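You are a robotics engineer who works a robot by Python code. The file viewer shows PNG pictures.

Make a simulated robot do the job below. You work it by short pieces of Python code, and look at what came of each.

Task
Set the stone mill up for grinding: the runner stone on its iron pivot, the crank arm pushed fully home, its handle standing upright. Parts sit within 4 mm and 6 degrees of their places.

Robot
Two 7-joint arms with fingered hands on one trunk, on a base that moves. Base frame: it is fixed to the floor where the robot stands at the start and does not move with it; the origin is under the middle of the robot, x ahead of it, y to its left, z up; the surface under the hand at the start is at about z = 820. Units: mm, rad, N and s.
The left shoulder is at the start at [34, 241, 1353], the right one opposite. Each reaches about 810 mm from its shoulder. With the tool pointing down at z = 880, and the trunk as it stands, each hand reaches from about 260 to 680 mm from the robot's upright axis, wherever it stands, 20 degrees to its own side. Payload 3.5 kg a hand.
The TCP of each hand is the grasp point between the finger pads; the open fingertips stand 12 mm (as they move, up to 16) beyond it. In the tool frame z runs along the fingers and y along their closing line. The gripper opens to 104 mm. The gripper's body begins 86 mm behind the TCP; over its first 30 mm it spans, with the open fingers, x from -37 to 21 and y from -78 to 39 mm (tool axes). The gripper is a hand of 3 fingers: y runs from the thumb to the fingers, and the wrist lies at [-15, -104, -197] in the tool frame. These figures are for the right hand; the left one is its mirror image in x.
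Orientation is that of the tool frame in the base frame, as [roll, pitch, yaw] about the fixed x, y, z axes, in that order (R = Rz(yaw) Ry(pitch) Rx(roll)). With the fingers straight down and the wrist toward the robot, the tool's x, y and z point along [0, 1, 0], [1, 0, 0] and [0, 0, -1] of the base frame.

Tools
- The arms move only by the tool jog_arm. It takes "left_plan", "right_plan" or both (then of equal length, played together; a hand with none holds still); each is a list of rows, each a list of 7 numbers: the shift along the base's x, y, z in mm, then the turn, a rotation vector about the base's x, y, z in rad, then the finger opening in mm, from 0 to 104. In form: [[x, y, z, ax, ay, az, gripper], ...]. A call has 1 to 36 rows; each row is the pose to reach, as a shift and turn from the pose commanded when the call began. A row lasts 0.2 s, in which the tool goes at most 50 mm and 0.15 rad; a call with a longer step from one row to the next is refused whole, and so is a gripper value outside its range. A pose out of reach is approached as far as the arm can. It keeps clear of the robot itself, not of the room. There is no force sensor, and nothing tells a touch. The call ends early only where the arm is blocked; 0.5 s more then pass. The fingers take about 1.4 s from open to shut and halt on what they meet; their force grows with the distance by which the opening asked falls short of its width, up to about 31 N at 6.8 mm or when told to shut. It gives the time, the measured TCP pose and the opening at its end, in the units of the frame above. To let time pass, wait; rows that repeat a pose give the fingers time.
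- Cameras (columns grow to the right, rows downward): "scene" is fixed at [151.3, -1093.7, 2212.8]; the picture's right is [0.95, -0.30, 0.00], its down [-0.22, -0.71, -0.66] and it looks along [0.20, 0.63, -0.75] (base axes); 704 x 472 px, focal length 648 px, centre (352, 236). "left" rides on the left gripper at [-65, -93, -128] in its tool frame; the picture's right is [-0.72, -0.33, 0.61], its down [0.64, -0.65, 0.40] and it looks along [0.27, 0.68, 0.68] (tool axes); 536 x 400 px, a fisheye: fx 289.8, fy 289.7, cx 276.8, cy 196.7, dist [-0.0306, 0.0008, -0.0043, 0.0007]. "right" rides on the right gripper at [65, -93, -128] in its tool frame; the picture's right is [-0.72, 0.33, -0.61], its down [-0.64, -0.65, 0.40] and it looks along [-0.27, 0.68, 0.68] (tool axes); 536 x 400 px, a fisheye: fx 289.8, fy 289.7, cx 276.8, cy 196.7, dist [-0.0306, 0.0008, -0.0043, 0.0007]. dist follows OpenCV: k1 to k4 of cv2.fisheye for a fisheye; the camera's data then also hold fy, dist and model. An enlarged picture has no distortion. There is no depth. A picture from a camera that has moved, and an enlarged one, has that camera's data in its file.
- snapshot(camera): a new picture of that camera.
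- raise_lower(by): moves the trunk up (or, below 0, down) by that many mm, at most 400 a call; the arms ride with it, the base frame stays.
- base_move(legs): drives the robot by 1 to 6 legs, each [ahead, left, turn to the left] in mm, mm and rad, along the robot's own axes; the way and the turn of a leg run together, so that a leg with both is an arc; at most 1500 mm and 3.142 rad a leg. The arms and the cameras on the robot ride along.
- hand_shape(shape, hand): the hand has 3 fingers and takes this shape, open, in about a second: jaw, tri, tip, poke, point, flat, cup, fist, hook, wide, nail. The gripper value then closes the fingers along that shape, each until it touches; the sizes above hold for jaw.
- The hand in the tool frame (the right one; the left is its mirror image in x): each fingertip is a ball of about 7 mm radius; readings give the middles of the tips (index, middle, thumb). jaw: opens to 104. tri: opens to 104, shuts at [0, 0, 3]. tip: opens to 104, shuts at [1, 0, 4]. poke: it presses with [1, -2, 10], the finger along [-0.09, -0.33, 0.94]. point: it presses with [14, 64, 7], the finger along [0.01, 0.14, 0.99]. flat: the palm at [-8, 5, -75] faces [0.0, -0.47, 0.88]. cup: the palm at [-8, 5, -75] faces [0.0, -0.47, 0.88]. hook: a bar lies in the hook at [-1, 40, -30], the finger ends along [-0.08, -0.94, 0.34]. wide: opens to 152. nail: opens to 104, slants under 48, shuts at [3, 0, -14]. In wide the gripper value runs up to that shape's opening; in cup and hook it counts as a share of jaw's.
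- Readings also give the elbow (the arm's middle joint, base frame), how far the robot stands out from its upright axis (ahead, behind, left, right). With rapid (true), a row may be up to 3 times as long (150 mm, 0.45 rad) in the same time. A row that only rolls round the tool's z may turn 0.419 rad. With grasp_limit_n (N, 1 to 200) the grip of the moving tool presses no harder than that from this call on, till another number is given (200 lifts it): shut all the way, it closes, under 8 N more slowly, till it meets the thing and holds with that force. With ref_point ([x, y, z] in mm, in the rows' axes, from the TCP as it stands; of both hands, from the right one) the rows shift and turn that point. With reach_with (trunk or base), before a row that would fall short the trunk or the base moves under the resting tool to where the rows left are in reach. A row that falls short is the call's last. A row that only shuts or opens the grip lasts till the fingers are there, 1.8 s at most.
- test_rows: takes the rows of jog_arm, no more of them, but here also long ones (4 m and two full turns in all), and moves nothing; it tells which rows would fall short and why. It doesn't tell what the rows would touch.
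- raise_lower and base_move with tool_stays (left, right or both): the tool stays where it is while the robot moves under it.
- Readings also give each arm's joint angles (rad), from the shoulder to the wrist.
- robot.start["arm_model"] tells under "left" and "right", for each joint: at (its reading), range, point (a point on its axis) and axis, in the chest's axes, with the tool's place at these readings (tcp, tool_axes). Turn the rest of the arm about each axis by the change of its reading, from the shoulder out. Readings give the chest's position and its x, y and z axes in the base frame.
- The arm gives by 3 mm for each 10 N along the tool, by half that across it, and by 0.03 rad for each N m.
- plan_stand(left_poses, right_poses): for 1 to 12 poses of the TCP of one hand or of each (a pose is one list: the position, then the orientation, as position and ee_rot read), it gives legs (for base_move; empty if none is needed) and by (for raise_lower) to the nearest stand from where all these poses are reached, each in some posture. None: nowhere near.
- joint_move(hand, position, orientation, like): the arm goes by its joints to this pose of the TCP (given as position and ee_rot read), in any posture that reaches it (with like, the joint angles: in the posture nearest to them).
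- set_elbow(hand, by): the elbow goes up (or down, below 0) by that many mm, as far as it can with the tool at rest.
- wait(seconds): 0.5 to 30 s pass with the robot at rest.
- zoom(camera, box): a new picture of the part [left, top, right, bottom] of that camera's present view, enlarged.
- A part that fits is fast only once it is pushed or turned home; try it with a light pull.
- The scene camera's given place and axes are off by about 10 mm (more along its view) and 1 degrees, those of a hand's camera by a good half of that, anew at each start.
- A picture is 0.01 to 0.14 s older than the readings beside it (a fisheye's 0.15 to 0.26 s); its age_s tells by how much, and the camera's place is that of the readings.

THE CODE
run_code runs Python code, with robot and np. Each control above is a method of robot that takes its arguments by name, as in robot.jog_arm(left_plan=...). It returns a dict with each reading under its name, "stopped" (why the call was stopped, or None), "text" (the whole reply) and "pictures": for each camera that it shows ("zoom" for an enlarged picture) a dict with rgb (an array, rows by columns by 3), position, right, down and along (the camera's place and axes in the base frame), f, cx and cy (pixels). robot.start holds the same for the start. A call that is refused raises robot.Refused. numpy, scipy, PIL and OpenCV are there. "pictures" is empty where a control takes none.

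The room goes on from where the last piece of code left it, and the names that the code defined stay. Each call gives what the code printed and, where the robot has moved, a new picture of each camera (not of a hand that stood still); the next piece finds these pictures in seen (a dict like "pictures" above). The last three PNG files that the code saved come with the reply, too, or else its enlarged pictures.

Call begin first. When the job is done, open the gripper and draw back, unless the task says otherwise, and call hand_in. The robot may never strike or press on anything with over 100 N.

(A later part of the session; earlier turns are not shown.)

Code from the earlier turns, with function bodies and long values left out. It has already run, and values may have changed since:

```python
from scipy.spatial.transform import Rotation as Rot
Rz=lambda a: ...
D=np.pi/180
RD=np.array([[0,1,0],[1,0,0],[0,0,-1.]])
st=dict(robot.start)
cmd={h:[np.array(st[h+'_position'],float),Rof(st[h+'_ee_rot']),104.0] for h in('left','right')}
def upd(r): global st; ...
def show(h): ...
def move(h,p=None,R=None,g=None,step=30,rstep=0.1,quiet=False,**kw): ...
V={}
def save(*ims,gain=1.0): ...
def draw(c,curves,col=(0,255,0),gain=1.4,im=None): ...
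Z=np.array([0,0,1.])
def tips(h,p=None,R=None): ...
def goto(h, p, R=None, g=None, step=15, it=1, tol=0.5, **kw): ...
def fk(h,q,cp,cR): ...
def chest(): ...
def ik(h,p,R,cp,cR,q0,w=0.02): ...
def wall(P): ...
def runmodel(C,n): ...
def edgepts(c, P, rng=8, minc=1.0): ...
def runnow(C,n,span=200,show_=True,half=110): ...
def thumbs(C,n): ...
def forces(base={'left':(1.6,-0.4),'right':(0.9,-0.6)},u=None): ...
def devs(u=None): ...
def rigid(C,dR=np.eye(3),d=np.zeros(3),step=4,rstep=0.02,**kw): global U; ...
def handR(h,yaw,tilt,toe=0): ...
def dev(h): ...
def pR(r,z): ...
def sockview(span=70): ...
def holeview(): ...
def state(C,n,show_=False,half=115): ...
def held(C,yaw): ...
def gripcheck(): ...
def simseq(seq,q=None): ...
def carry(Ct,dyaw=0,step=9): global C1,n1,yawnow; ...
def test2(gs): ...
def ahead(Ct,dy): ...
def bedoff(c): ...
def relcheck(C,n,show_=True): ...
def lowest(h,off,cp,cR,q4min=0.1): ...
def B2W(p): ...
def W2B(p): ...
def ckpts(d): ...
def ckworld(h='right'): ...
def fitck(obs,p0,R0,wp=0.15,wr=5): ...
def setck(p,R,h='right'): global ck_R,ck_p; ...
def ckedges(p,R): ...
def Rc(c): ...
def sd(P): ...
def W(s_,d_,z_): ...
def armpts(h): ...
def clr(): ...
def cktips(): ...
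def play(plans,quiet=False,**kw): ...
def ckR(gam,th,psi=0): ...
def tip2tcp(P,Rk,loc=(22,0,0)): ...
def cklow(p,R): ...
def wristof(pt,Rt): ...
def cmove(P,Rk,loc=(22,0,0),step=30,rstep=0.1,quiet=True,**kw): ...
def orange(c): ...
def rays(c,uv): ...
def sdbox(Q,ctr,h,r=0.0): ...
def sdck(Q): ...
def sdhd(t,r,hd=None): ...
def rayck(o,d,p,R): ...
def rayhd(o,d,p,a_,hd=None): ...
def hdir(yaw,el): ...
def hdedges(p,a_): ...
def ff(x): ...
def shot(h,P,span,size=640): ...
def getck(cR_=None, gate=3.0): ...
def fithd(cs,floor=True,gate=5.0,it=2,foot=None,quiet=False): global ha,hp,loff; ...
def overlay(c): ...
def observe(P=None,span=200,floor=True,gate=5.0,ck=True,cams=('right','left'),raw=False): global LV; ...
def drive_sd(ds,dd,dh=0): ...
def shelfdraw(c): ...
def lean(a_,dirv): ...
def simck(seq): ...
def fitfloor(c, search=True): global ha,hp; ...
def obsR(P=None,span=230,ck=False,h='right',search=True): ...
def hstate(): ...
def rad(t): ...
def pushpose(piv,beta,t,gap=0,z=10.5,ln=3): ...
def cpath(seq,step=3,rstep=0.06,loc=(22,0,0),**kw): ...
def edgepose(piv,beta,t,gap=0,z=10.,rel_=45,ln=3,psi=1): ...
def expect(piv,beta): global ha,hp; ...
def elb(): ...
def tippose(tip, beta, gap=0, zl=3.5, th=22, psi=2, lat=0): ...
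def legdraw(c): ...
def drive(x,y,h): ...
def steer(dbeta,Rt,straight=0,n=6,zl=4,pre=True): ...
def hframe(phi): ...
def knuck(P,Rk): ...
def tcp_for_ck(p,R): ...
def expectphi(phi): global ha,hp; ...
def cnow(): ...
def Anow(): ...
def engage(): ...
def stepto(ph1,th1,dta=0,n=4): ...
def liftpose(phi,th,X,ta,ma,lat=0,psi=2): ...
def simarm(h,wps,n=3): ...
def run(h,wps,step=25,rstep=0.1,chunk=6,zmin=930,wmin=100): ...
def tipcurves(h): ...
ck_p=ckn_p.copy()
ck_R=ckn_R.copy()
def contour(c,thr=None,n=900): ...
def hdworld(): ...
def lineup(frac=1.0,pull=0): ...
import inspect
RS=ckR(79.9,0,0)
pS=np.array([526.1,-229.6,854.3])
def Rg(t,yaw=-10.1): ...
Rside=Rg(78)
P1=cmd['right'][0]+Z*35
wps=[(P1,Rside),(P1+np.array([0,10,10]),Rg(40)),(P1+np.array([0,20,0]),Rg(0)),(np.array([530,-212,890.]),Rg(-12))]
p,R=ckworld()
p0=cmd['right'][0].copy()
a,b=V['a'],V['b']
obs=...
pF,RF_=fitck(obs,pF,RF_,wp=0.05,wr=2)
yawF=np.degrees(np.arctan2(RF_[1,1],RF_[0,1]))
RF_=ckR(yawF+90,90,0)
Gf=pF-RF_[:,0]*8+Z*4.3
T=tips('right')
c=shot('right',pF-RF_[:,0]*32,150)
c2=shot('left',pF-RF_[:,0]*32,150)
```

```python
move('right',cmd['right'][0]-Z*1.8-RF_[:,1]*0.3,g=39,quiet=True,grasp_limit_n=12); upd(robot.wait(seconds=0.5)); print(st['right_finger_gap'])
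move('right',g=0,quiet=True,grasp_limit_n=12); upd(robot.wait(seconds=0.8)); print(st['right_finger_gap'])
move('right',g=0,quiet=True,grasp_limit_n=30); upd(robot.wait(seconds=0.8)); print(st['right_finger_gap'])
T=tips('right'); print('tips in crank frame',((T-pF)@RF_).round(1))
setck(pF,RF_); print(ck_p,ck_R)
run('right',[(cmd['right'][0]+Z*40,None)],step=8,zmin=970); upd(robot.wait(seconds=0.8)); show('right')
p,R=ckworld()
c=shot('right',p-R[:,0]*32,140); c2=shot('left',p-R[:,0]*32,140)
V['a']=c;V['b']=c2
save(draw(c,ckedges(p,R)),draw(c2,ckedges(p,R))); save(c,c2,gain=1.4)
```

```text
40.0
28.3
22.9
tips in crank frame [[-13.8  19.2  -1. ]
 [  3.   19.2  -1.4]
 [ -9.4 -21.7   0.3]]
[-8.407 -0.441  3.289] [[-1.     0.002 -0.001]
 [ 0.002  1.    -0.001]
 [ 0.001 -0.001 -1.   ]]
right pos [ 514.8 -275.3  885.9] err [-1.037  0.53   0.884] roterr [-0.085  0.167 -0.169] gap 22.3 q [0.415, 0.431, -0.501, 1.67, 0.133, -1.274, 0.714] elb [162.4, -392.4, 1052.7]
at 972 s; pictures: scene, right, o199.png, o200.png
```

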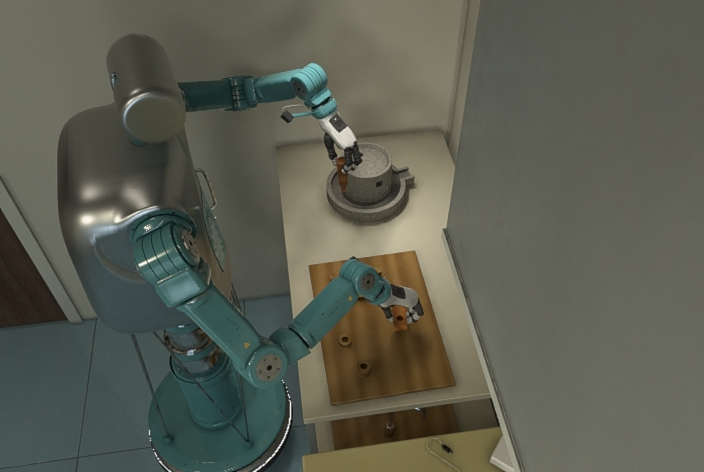

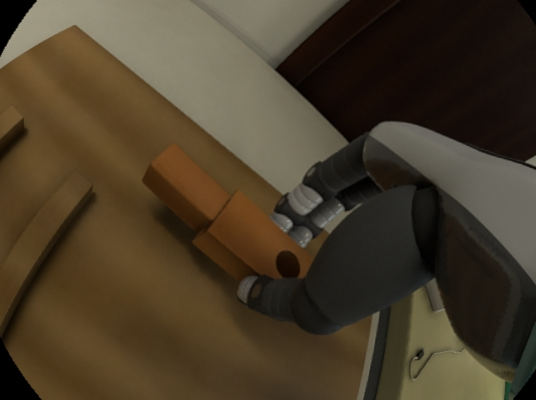

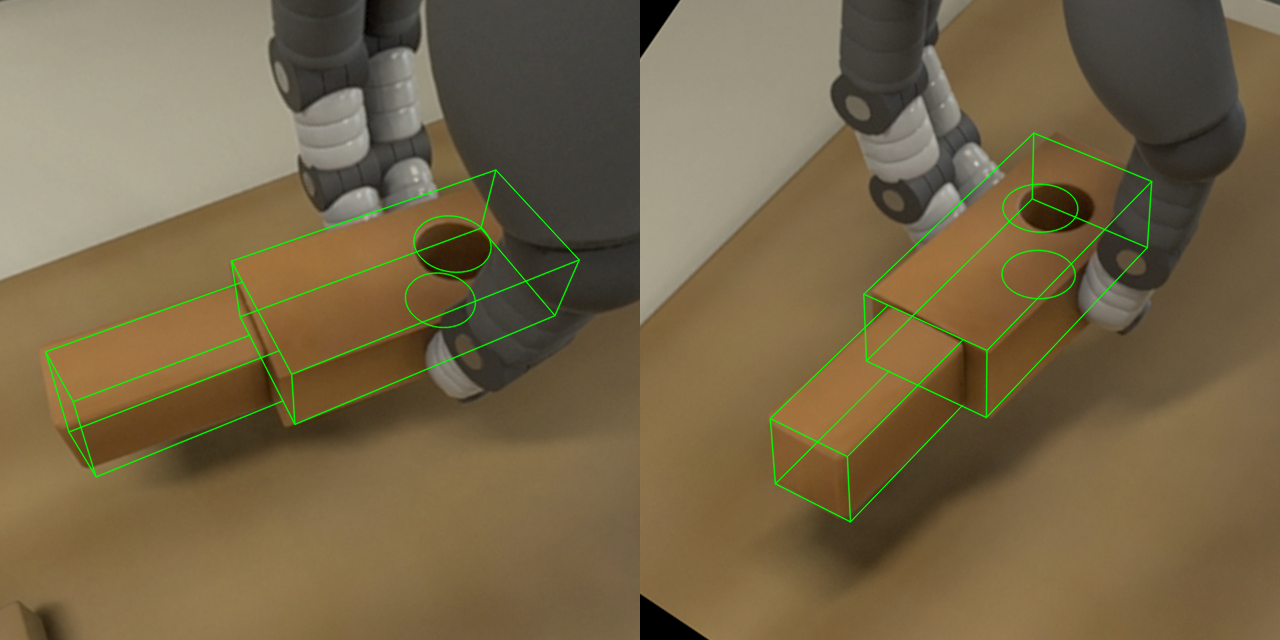

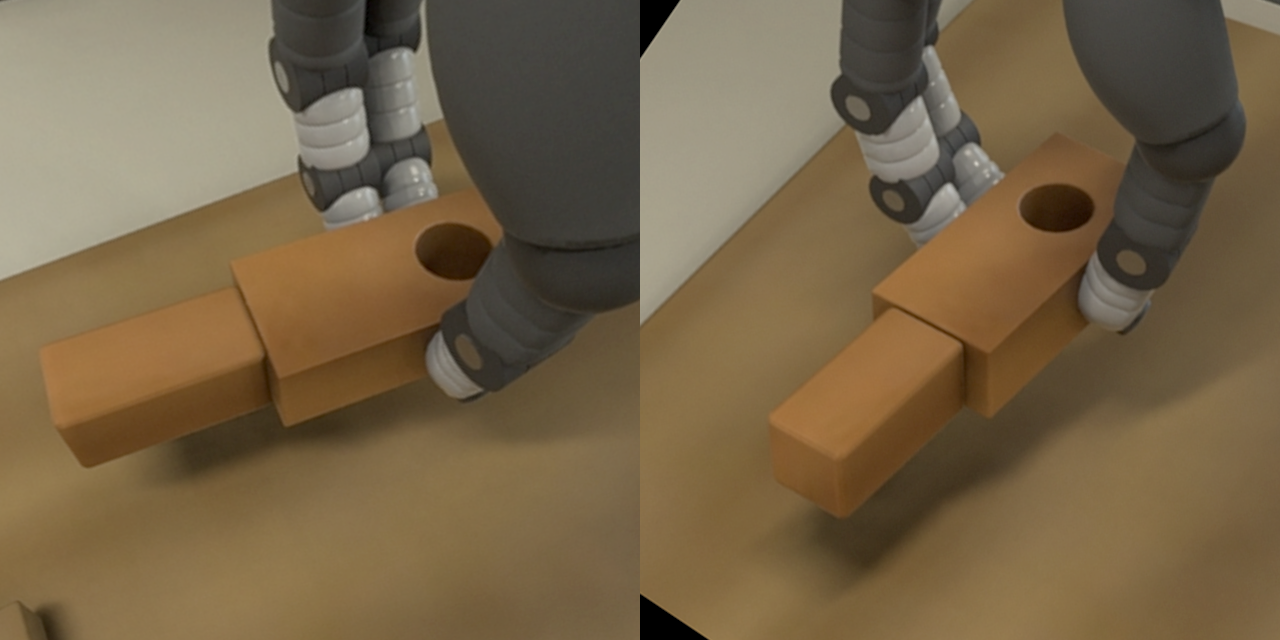

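```python
a,b=V['a'],V['b']
obs=[(a,'sLt',231,264),(a,'sRt',279,376),(a,'sRb',285,426),(a,'ht',455,251),(a,'tLt',38,349),(a,'tRb',87,470),
     (b,'sLt',233,291),(b,'sRt',349,349),(b,'sRb',348,418),(b,'eLt',417,132),(b,'ht',416,208),(b,'tLt',129,414),(b,'tRb',202,520)]
p,R=fitck(obs,p,R,wp=0.05,wr=2)
save(draw(a,ckedges(p,R)),draw(b,ckedges(p,R)))
setck(p,R); ckn_p,ckn_R=ck_p.copy(),ck_R.copy(); print(ck_p,Rot.from_matrix(ck_R@np.diag([-1,1,-1])).as_rotvec()/D)
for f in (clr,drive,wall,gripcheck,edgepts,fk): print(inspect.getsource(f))
print({k:v for k,v in st.items() if k not in ('text',)})
```

```text
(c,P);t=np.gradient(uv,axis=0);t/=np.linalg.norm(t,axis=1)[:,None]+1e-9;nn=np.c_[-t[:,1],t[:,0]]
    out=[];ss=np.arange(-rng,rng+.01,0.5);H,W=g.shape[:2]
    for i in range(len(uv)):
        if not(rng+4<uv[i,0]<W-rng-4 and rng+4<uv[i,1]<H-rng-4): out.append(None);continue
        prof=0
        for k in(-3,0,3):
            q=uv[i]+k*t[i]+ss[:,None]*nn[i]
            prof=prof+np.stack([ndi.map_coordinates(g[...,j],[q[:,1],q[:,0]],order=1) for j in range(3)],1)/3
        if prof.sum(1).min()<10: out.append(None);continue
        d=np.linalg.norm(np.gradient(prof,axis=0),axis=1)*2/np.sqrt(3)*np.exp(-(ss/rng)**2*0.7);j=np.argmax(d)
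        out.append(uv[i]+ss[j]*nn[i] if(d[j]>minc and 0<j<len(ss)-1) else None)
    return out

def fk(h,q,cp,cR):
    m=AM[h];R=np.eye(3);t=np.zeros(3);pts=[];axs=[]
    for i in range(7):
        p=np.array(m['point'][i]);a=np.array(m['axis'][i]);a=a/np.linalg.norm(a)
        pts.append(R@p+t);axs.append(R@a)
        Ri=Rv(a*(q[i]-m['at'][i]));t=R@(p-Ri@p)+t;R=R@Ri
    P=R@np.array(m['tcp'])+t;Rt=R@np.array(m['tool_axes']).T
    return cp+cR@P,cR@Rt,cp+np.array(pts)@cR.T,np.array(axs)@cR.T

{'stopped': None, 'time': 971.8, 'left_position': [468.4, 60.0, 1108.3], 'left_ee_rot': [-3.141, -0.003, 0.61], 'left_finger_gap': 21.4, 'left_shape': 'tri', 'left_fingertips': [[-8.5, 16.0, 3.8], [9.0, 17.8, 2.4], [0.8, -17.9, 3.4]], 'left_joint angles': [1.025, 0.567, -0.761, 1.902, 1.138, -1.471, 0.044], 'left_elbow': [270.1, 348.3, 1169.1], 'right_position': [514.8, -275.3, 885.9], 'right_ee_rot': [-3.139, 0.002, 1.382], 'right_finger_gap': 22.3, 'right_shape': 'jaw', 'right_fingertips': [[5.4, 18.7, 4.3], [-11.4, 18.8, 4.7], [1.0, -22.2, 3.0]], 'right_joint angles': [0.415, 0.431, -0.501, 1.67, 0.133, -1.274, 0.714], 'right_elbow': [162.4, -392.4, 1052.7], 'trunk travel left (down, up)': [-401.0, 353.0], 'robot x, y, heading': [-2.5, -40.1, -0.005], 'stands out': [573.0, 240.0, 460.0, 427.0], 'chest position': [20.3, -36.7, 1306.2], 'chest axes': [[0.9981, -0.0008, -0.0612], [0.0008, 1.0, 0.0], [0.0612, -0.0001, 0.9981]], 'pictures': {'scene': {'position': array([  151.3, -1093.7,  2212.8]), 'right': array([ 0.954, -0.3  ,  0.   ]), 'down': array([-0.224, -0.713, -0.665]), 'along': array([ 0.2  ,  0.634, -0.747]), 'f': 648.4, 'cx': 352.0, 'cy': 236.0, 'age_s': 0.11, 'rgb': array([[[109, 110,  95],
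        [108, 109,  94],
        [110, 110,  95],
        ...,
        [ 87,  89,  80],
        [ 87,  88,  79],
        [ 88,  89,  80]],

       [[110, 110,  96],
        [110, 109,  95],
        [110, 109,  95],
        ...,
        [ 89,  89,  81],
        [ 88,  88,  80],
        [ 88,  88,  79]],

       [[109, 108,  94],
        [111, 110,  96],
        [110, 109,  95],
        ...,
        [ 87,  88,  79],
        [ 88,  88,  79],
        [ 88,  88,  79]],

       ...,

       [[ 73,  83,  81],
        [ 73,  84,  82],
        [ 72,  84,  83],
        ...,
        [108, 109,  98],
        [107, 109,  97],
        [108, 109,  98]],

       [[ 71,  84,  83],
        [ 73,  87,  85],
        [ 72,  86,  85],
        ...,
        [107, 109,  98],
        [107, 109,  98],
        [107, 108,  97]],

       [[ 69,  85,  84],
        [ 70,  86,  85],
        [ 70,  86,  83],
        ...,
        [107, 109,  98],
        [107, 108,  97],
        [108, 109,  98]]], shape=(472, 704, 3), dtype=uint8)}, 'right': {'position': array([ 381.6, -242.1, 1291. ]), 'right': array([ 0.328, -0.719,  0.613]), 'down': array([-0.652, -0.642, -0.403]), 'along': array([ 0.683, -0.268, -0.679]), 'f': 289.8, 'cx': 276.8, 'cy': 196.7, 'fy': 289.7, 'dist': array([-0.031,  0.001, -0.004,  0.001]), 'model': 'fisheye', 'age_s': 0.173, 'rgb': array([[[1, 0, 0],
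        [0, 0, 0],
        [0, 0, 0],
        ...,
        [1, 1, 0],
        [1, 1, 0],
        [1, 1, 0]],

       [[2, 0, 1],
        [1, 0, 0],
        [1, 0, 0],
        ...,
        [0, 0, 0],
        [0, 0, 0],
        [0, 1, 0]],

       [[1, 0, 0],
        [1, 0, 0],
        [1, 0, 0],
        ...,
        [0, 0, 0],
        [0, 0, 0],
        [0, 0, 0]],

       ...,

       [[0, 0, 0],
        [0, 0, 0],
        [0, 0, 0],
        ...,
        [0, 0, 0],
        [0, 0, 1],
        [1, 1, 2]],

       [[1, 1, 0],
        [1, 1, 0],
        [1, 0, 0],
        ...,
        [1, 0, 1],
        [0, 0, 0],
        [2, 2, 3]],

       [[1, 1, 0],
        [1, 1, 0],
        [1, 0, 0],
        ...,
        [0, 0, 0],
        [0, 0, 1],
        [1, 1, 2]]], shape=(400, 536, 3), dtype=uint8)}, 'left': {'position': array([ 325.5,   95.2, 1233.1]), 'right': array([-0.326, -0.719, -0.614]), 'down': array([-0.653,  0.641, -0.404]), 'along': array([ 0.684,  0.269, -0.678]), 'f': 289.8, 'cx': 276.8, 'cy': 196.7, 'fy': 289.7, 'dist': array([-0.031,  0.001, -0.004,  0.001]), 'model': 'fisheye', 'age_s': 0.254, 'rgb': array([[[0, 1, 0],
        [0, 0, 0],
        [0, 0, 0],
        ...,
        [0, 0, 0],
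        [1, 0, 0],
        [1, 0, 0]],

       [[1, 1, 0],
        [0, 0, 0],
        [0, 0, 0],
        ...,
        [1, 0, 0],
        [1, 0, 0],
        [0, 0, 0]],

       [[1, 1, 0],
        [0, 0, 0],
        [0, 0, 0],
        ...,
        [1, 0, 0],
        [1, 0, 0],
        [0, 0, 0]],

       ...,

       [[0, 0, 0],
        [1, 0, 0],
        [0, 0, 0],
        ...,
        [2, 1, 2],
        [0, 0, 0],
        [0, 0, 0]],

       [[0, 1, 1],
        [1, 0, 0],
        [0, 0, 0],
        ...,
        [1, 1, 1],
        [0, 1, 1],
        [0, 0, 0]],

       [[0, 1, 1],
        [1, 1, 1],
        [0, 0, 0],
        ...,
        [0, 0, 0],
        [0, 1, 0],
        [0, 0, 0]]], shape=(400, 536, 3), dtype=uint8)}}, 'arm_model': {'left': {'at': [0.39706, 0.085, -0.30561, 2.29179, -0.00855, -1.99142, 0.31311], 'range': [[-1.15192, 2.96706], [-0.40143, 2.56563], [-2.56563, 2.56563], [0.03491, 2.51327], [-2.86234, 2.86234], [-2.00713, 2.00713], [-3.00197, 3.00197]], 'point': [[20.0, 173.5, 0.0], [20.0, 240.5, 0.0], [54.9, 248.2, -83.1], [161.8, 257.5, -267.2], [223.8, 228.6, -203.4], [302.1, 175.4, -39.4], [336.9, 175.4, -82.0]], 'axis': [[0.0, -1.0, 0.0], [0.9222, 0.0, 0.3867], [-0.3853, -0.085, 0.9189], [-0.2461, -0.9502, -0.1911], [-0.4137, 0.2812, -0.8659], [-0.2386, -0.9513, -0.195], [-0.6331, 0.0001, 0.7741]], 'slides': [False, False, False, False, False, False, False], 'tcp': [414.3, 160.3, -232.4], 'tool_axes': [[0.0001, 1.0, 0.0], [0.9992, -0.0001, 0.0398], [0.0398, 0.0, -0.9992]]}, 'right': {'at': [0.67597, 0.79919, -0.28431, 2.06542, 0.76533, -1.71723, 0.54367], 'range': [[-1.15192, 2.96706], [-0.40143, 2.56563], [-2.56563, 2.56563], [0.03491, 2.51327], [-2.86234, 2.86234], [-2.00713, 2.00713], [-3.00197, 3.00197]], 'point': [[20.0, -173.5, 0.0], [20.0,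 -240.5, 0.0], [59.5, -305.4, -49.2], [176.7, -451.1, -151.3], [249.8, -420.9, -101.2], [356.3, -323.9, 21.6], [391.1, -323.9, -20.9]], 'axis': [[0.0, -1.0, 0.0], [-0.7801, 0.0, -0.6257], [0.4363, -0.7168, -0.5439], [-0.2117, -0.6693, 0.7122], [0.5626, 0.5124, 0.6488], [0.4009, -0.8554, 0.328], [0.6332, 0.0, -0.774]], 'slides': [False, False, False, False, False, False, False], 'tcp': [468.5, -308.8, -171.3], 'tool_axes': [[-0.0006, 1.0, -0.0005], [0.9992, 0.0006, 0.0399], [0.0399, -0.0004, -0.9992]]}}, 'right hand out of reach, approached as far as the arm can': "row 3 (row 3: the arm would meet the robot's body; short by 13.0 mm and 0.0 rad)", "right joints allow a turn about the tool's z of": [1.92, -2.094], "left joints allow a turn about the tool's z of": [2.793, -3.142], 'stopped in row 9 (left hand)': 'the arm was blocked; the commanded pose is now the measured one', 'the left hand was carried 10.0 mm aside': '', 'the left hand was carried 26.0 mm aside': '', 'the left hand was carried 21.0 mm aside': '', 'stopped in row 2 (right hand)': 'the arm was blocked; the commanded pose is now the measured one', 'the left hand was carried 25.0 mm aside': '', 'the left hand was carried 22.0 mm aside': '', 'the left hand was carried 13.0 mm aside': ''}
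at 972 s; pictures: o201.png
```

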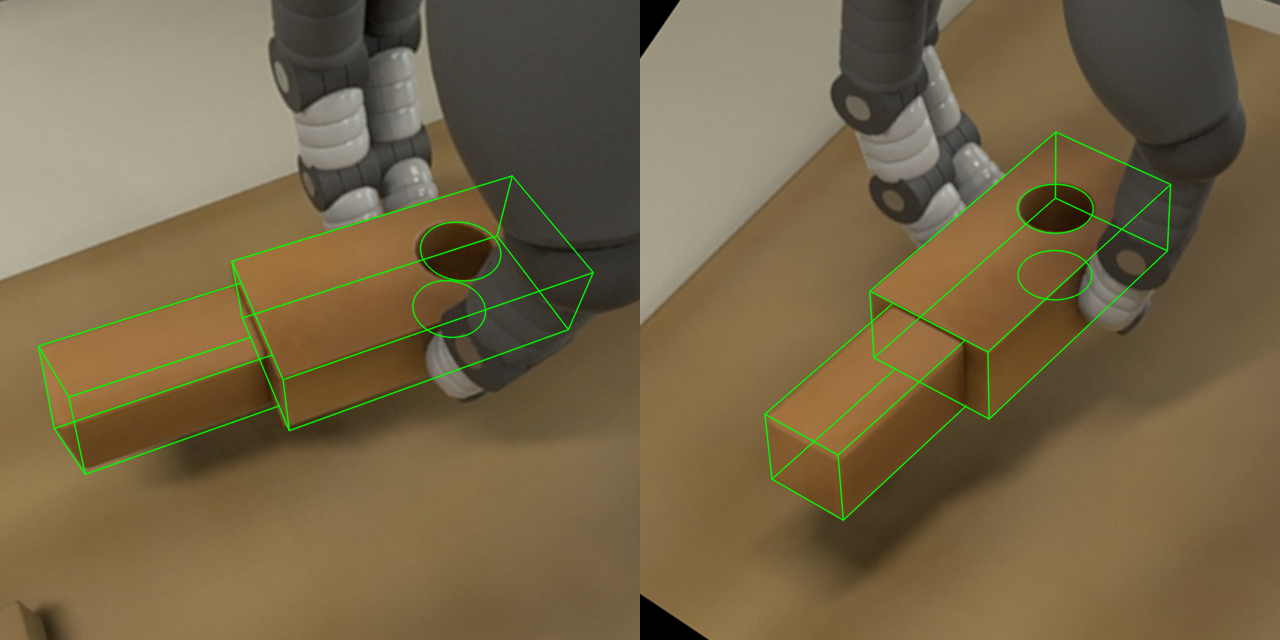

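```python
print(ck_p,Rot.from_matrix(ck_R@np.diag([-1,1,-1])).as_rotvec()/D)
azS=-77.; uS=np.array([np.cos(azS*D),np.sin(azS*D),0]); C1=np.array([582.1,211.6,964.9])
def ckAt(d,z=931.,az=None):
    az=azS if az is None else az; u=np.array([np.cos(az*D),np.sin(az*D),0])
    return np.array([C1[0],C1[1],z])+u*(74.3+45.6+d), ckR(az+180,90,0)
cp,cR=chest()
for db in ([0,0,0],[0,60,0],[20,100,0],[40,100,0],[20,140,0]):
    print('base shift',db)
    q=np.array(st['right_joint angles'])
    for d in (200,70,0):
        pt,Rt=tcp_for_ck(*ckAt(d)); q,e,pts=ik('right',pt,Rt,cp+db,cR,q)
        print('  d',d,'tcp',pt.round(),'e',round(e,1),'elb',pts[3].round(),'wr',pts[5].round(),'q',q.round(2))
    q=np.array(st['left_joint angles'])
    for pt,yw in (([480,250,1120],-55),([500,330,1120],-55),([609,95,1050],-55),([609,95,1005],-55)):
        q,e,pts=ik('left',np.array(pt,float),Rz(yw*D)@RD,cp+db,cR,q)
        print('  L',pt,'e',round(e,1),'elb',pts[3].round(),'wall',round(wall(pts[3])),'wr',pts[5].round(),'q',q.round(2))
```

```text
[-7.038 -5.438  0.106] [ 0.567 -1.025  3.624]
base shift [0, 0, 0]
  d 200 tcp [657. -92. 931.] e 0.0 elb [ 306. -252. 1163.] wr [ 561. -140. 1127.] q [ 1.08 -0.02 -0.81  0.67  0.52 -0.88  0.24]
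  d 70 tcp [628.  35. 931.] e 1.9 elb [ 294. -141. 1212.] wr [ 529.  -15. 1127.] q [ 1.24 -0.38 -1.15  0.2   0.69 -0.69  0.44]
  d 0 tcp [612. 103. 931.] e 21.3 elb [ 291. -139. 1206.] wr [ 495.   35. 1125.] q [ 1.25 -0.38 -1.57  0.39  0.84 -0.7   0.79]
  L [480, 250, 1120] e 0.0 elb [ 200.  434. 1190.] wall 114 wr [ 432.  344. 1317.] q [ 0.87  0.91 -0.44  1.75  1.45 -1.5  -0.42]
  L [500, 330, 1120] e 0.0 elb [ 197.  443. 1204.] wall 106 wr [ 452.  424. 1317.] q [ 0.92  0.95 -0.4   1.48  1.52 -1.55 -0.69]
  L [609, 95, 1050] e 0.0 elb [ 308.  295. 1195.] wall 232 wr [ 561.  189. 1247.] q [ 1.17  0.38 -0.83  1.1   1.22 -1.25 -0.49]
  L [609, 95, 1005] e 0.0 elb [ 301.  289. 1177.] wall 239 wr [ 561.  189. 1202.] q [ 1.11  0.36 -0.84  1.05  1.21 -1.17 -0.55]
base shift [0, 60, 0]
  d 200 tcp [657. -92. 931.] e 0.0 elb [ 294. -223. 1139.] wr [ 561. -140. 1127.] q [ 0.97  0.07 -0.57  0.81  0.46 -0.96  0.07]
  d 70 tcp [628.  35. 931.] e 0.0 elb [ 295. -162. 1151.] wr [ 531.  -13. 1127.] q [ 1.02 -0.12 -0.82  0.75  0.36 -0.95  0.41]
  d 0 tcp [612. 103. 931.] e 0.0 elb [ 297. -110. 1186.] wr [ 516.   55. 1127.] q [ 1.15 -0.28 -1.11  0.51  0.51 -0.84  0.59]
  L [480, 250, 1120] e 0.0 elb [ 222.  476. 1188.] wall 69 wr [ 432.  344. 1317.] q [ 0.95  0.83 -0.57  1.83  1.38 -1.47 -0.25]
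  L [500, 330, 1120] e 0.0 elb [ 208.  494. 1200.] wall 54 wr [ 452.  424. 1317.] q [ 0.94  0.91 -0.5   1.62  1.48 -1.49 -0.51]
  L [609, 95, 1050] e 0.0 elb [ 319.  320. 1199.] wall 206 wr [ 561.  189. 1247.] q [ 1.21  0.26 -0.89  1.06  1.17 -1.21 -0.4 ]
  L [609, 95, 1005] e 0.0 elb [ 312.  315. 1181.] wall 212 wr [ 561.  189. 1202.] q [ 1.14  0.24 -0.9   1.    1.15 -1.12 -0.46]
base shift [20, 100, 0]
  d 200 tcp [657. -92. 931.] e 0.0 elb [ 293. -222. 1117.] wr [ 561. -140. 1127.] q [ 0.87  0.2  -0.55  1.04  0.5  -1.04  0.07]
  d 70 tcp [628.  35. 931.] e 0.0 elb [ 298. -168. 1118.] wr [ 531.  -13. 1127.] q [ 0.9   0.04 -0.78  1.06  0.35 -1.07  0.4 ]
  d 0 tcp [612. 103. 931.] e 0.0 elb [ 307. -132. 1135.] wr [ 516.   55. 1127.] q [ 0.98 -0.07 -0.96  0.96  0.34 -1.05  0.59]
  L [480, 250, 1120] e 0.0 elb [ 249.  507. 1182.] wall 34 wr [ 432.  344. 1317.] q [ 0.95  0.79 -0.61  1.95  1.32 -1.47 -0.11]
  L [500, 330, 1120] e 0.0 elb [ 226.  532. 1194.] wall 12 wr [ 452.  424. 1317.] q [ 0.91  0.91 -0.52  1.78  1.45 -1.46 -0.36]
  L [609, 95, 1050] e 0.0 elb [ 338.  349. 1193.] wall 173 wr [ 561.  189. 1247.] q [ 1.19  0.23 -0.94  1.16  1.11 -1.2  -0.26]
  L [609, 95, 1005] e 0.0 elb [ 331.  345. 1174.] wall 179 wr [ 561.  189. 1202.] q [ 1.13  0.22 -0.96  1.1   1.09 -1.12 -0.31]
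base shift [40, 100, 0]
  d 200 tcp [657. -92. 931.] e 0.0 elb [ 299. -236. 1104.] wr [ 561. -140. 1127.] q [ 0.81  0.25 -0.57  1.18  0.49 -1.09  0.13]
  d 70 tcp [628.  35. 931.] e 0.0 elb [ 310. -183. 1107.] wr [ 531.  -13. 1127.] q [ 0.86  0.09 -0.82  1.2   0.34 -1.12  0.47]
  d 0 tcp [612. 103. 931.] e 0.0 elb [ 320. -146. 1123.] wr [ 516.   55. 1127.] q [ 0.93 -0.03 -0.99  1.1   0.32 -1.11  0.65]
  L [480, 250, 1120] e 0.0 elb [ 258.  516. 1182.] wall 23 wr [ 432.  344. 1317.] q [ 0.91  0.83 -0.6   2.03  1.33 -1.46 -0.06]
  L [500, 330, 1120] e 0.0 elb [ 230.  543. 1195.] wall 1 wr [ 452.  424. 1317.] q [ 0.86  0.96 -0.49  1.87  1.47 -1.45 -0.32]
  L [609, 95, 1050] e 0.0 elb [ 352.  364. 1184.] wall 157 wr [ 561.  189. 1247.] q [ 1.16  0.28 -0.95  1.29  1.09 -1.22 -0.18]
  L [609, 95, 1005] e 0.0 elb [ 343.  361. 1166.] wall 161 wr [ 561.  189. 1202.] q [ 1.09  0.27 -0.97  1.24  1.06 -1.13 -0.23]
base shift [20, 140, 0]
  d 200 tcp [657. -92. 931.] e 0.0 elb [ 288. -203. 1117.] wr [ 561. -140. 1127.] q [ 0.86  0.27 -0.51  1.05  0.56 -1.04 -0.01]
  d 70 tcp [628.  35. 931.] e 0.0 elb [ 288. -149. 1105.] wr [ 531.  -13. 1127.] q [ 0.84  0.1  -0.67  1.15  0.36 -1.1   0.3 ]
  d 0 tcp [612. 103. 931.] e 0.0 elb [ 291. -112. 1111.] wr [ 516.   55. 1127.] q [ 0.87 -0.02 -0.77  1.09  0.27 -1.11  0.45]
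  L [480, 250, 1120] e 0.0 elb [ 269.  523. 1178.] wall 14 wr [ 432.  344. 1317.] q [ 0.99  0.7  -0.68  1.96  1.25 -1.48 -0.01]
  L [500, 330, 1120] e 0.0 elb [ 242.  556. 1189.] wall -14 wr [ 452.  424. 1317.] q [ 0.95  0.83 -0.57  1.83  1.38 -1.46 -0.25]
  L [609, 95, 1050] e 0.0 elb [ 342.  354. 1193.] wall 168 wr [ 561.  189. 1247.] q [ 1.2   0.11 -0.91  1.08  1.03 -1.2  -0.24]
  L [609, 95, 1005] e 0.0 elb [ 334.  350. 1175.] wall 173 wr [ 561.  189. 1202.] q [ 1.13  0.1  -0.93  1.02  1.01 -1.11 -0.29]
at 972 s; pictures: none, as the robot has not moved
```

```python
print(simarm('left',[(np.array([450,110,1110.]),Rz(-35*D)@RD),(np.array([425,170,1110.]),Rz(-15*D)@RD),(np.array([400,210,1110.]),Rz(0*D)@RD)]))
r=upd(robot.set_elbow(hand='left',by=-60)); upd(robot.wait(seconds=0.6)); print(r['stopped']); show('left')
print(simarm('left',[(np.array([450,110,1110.]),Rz(-35*D)@RD),(np.array([425,170,1110.]),Rz(-15*D)@RD),(np.array([400,210,1110.]),Rz(0*D)@RD)]))
```

```text
left tcp [ 450.  110. 1110.] e 0 elb [ 240.  384. 1166.] wr [ 373.  182. 1307.] cam [ 337.  110. 1238.] wall 156 q [ 0.94  0.7  -0.7   2.12  0.99 -1.55  0.41]
   left tcp [ 425.  170. 1110.] e 0 elb [ 203.  421. 1171.] wr [ 328.  212. 1307.] cam [ 318.  131. 1238.] wall 126 q [ 0.83  0.86 -0.61  2.31  0.88 -1.65  0.73]
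   left tcp [ 400.  210. 1110.] e 0 elb [ 177.  443. 1178.] wr [ 296.  225. 1307.] cam [ 307.  145. 1238.] wall 109 q [ 0.75  0.96 -0.54  2.43  0.83 -1.75  0.98]
True
None
left pos [ 468.4   60.1 1108.2] err [-1.6  0.1 -1.8] roterr [ 0.024 -0.193  0.065] gap 21.6 q [0.836, 0.321, -0.443, 1.902, 0.925, -1.742, -0.122] elb [262.1, 284.9, 1114.4]
   left tcp [ 450.  110. 1110.] e 0 elb [ 234.  311. 1102.] wr [ 373.  182. 1307.] cam [ 337.  110. 1238.] wall 229 q [ 0.72  0.41 -0.36  2.12  0.78 -1.83  0.17]
   left tcp [ 425.  170. 1110.] e 0 elb [ 203.  338. 1091.] wr [ 328.  212. 1307.] cam [ 318.  131. 1238.] wall 208 q [ 0.61  0.49 -0.24  2.31  0.65 -1.95  0.4 ]
   left tcp [ 400.  210. 1110.] e 0 elb [ 179.  379. 1105.] wr [ 296.  225. 1307.] cam [ 307.  145. 1238.] wall 171 q [ 0.55  0.65 -0.24  2.43  0.64 -1.99  0.69]
True
at 973 s; pictures: scene
```

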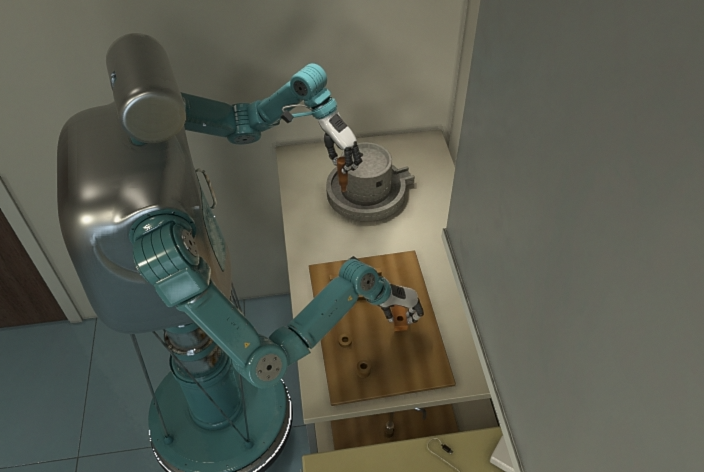

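```python
wps=[(np.array([470,140,1105.]),Rz(-35*D)@RD),(np.array([470,215,1095.]),Rz(-20*D)@RD)]
print(simarm('left',wps))
ok=run('left',wps,step=20,chunk=3,wmin=150); upd(robot.wait(seconds=0.7)); show('left'); print(ok,wall(st['left_elbow']))
```

```text
left tcp [ 470.  140. 1105.] e 0 elb [ 229.  327. 1106.] wr [ 393.  212. 1302.] cam [ 357.  140. 1233.] wall 215 q [ 0.72  0.46 -0.3   2.04  0.82 -1.77  0.07]
   left tcp [ 470.  215. 1095.] e 0 elb [ 196.  359. 1101.] wr [ 377.  265. 1292.] cam [ 360.  186. 1223.] wall 188 q [ 0.6   0.56 -0.16  2.08  0.76 -1.76  0.17]
True
left pos [ 467.8  215.3 1095.7] err [-2.2  0.3  0.7] roterr [ 0.238 -0.184 -0.214] gap 21.6 q [0.611, 0.623, -0.206, 2.091, 0.794, -1.719, 0.213] elb [192.1, 375.8, 1107.9]
True 172.57032549999997
at 977 s; pictures: scene, left
```

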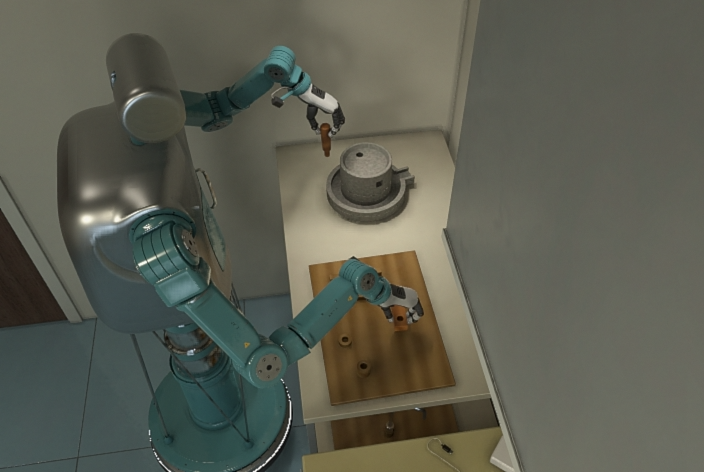

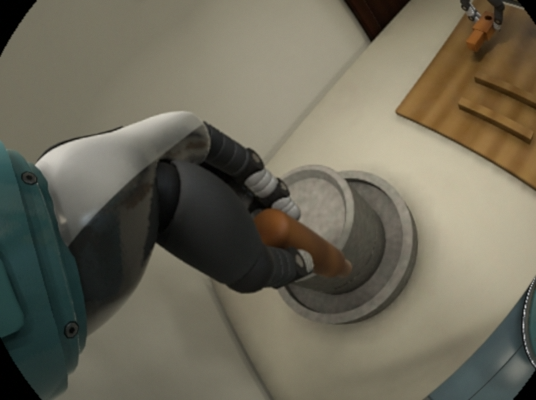

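```python
r=upd(robot.set_elbow(hand='left',by=-35)); upd(robot.wait(seconds=0.6)); show('left'); print(wall(st['left_elbow']))
run('right',[(cmd['right'][0]+Z*60,None)],step=15,zmin=970)
if wall(st['left_elbow'])>190:
    drive(20,25,0); show('left'); show('right'); print(wall(st['left_elbow']))
```

```text
left pos [ 467.8  215.3 1095.7] err [-2.2  0.3  0.7] roterr [ 0.238 -0.184 -0.214] gap 21.1 q [0.579, 0.389, -0.033, 2.093, 0.621, -1.885, 0.016] elb [200.2, 316.3, 1076.0]
229.765631
drive None [21.6, 29.9, 0.0]
left pos [ 491.3  281.7 1094.3] err [ 0.402  0.149 -1.148] roterr [-0.009  0.027  0.008] gap 21.2 q [0.579, 0.389, -0.028, 2.087, 0.628, -1.883, 0.016] elb [222.9, 381.5, 1080.2]
right pos [ 537.4 -209.8  944.6] err [ 0.13  -0.48  -0.382] roterr [0.013 0.024 0.035] gap 22.3 q [0.473, 0.449, -0.464, 1.806, 0.188, -1.456, 0.689] elb [194.6, -330.9, 1060.7]
161.58599949999999
at 982 s; pictures: scene, right, left
```

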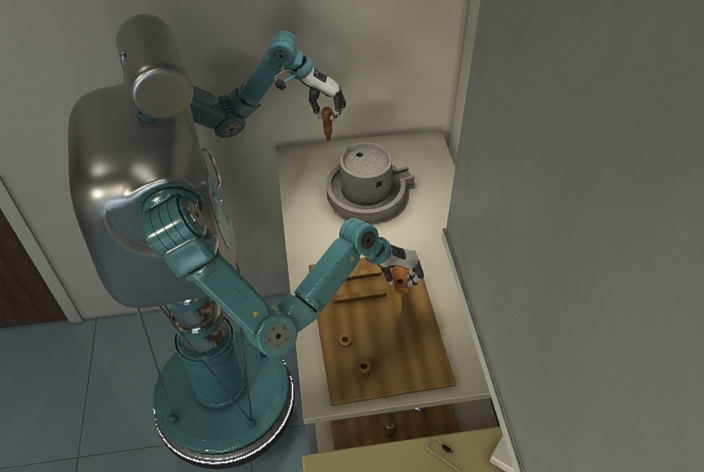

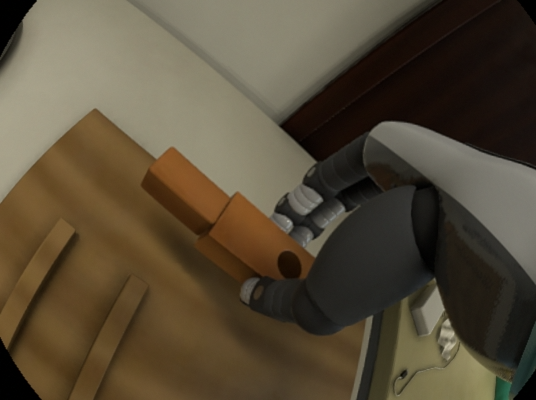

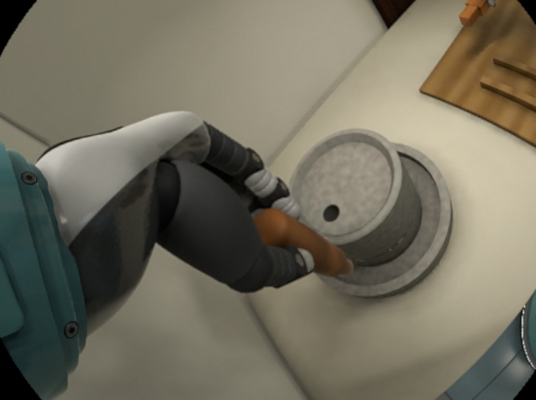

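```python
pA,RA=tcp_for_ck(*ckAt(140,z=945))
wps=[(np.array([580,-110,950.]),Rg(0,15)),(np.array([600,-30,950.]),Rg(0,50))]
print(simarm('right',wps+[(pA,RA)]))
ok=run('right',wps,step=25,chunk=4,zmin=980); upd(robot.wait(seconds=0.8)); show('right')
SK=np.array([C1[0],C1[1],931])+uS*74.3
def sockpts(C,az,z,w=21.2,h=21.2):
    u=np.array([np.cos(az*D),np.sin(az*D),0]); t=np.cross(Z,u); r0=np.sqrt(75**2-(w/2)**2); M=np.array([C[0],C[1],z])+u*r0
    return {k:M+t*sy*w/2+Z*sz*h/2 for k,sy,sz in(('Lt',1,1),('Rt',-1,1),('Rb',-1,-1),('Lb',1,-1))}
def sockedges(C,az,z):
    P=sockpts(C,az,z); u=np.array([np.cos(az*D),np.sin(az*D),0])
    return [np.array([P[k] for k in('Lt','Rt','Rb','Lb','Lt')])]+[np.array([P[k],P[k]-u*15]) for k in ('Lb',)]
c=shot('right',C1-Z*35,260); V['r1']=c; c1=shot('right',SK,70); V['s1']=c1
save(draw(c,runmodel(C1,Z)+sockedges(C1,azS,931)),draw(c1,sockedges(C1,azS,931))); save(c1,gain=1.8)
```

```text
right tcp [ 580. -110.  950.] e 0 elb [ 249. -291. 1082.] wr [ 483. -152. 1147.] cam [ 473.  -71. 1078.] wall 819 q [ 0.68  0.32 -0.6   1.55  0.39 -1.28  0.33]
   right tcp [600. -30. 950.] e 0 elb [ 297. -247. 1118.] wr [ 544. -120. 1147.] cam [ 490.  -59. 1078.] wall 768 q [ 0.88  0.17 -0.68  1.16  0.82 -1.15 -0.37]
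   right tcp [644. -33. 945.] e 0 elb [ 300. -211. 1119.] wr [ 547.  -82. 1141.] cam [ 535.   -0. 1073.] wall 732 q [ 0.89  0.05 -0.65  1.07  0.35 -1.1   0.27]
True
right pos [597.8 -30.4 949.6] err [-2.2 -0.4 -0.4] roterr [ 0.114 -0.096 -0.141] gap 22.3 q [0.888, 0.188, -0.705, 1.171, 0.834, -1.14, -0.349] elb [298.5, -248.3, 1120.0]
at 987 s; pictures: scene, right, o202.png, o203.png
```

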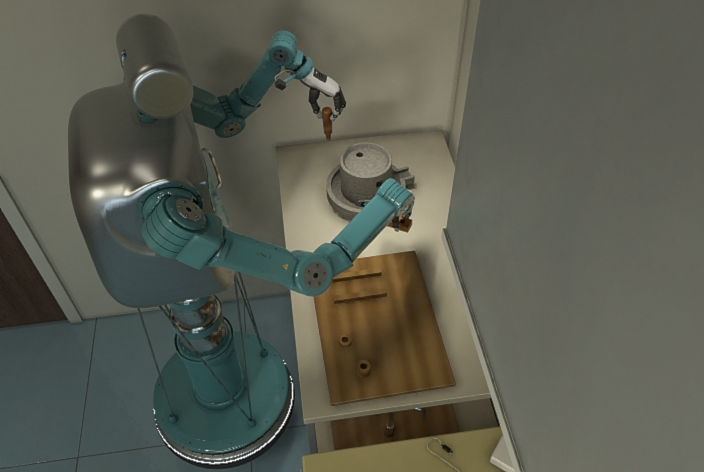

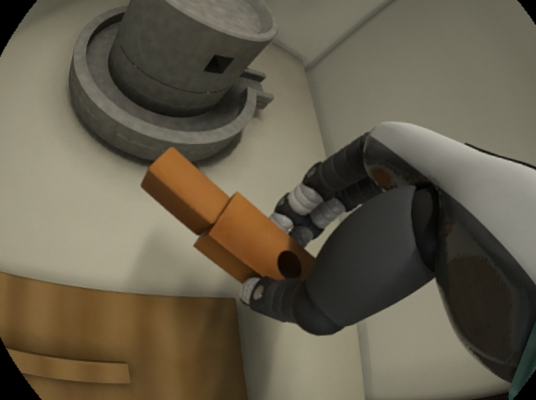

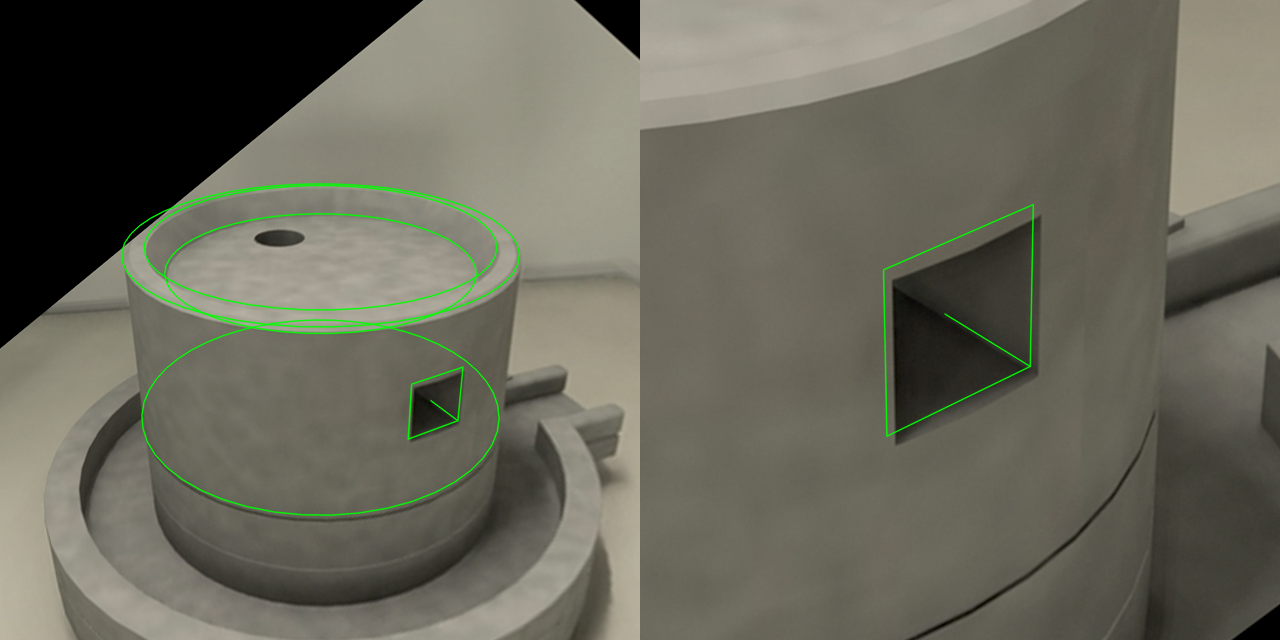

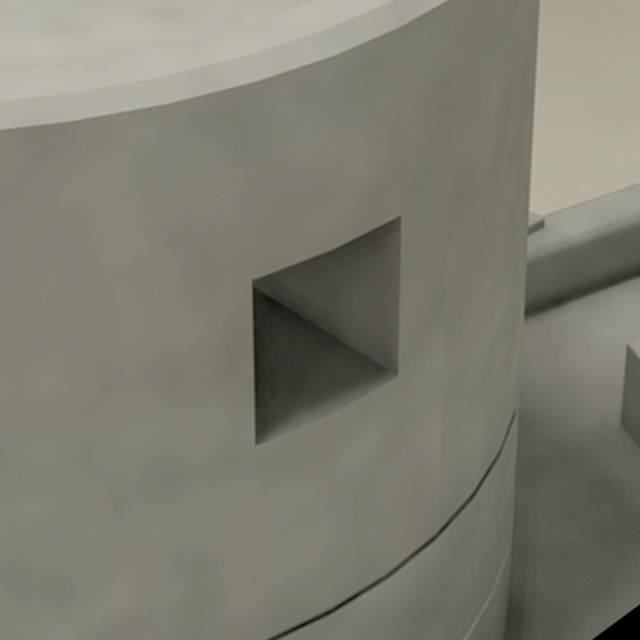

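```python
obsS=[(V['s1'],'Rt',253,280),(V['s1'],'Lt',401,215),(V['s1'],'Lb',398,374),(V['s1'],'Rb',256,445)]
ok=run('right',[tcp_for_ck(*ckAt(120,z=940)),tcp_for_ck(*ckAt(76,z=931))],step=15,chunk=4,zmin=980); upd(robot.wait(seconds=0.8)); show('right')
c=shot('right',C1-Z*35,260); V['r2']=c; c1=shot('right',SK,70); V['s2']=c1
p,R=ckworld(); c2=shot('right',p-R[:,0]*50,130); V['k2']=c2
save(draw(c,runmodel(C1,Z)+sockedges(C1,azS,931)+ckedges(p,R)),draw(c2,ckedges(p,R))); save(c1,c2,gain=1.8)
```

```text
right pos [627.8  27.  931.2] err [-1.566 -2.016 -0.087] roterr [ 0.043 -0.055  0.111] gap 22.4 q [0.929, -0.033, -0.815, 0.977, 0.323, -1.044, 0.447] elb [305.0, -179.0, 1127.7]
at 991 s; pictures: scene, right, o204.png, o205.png
```

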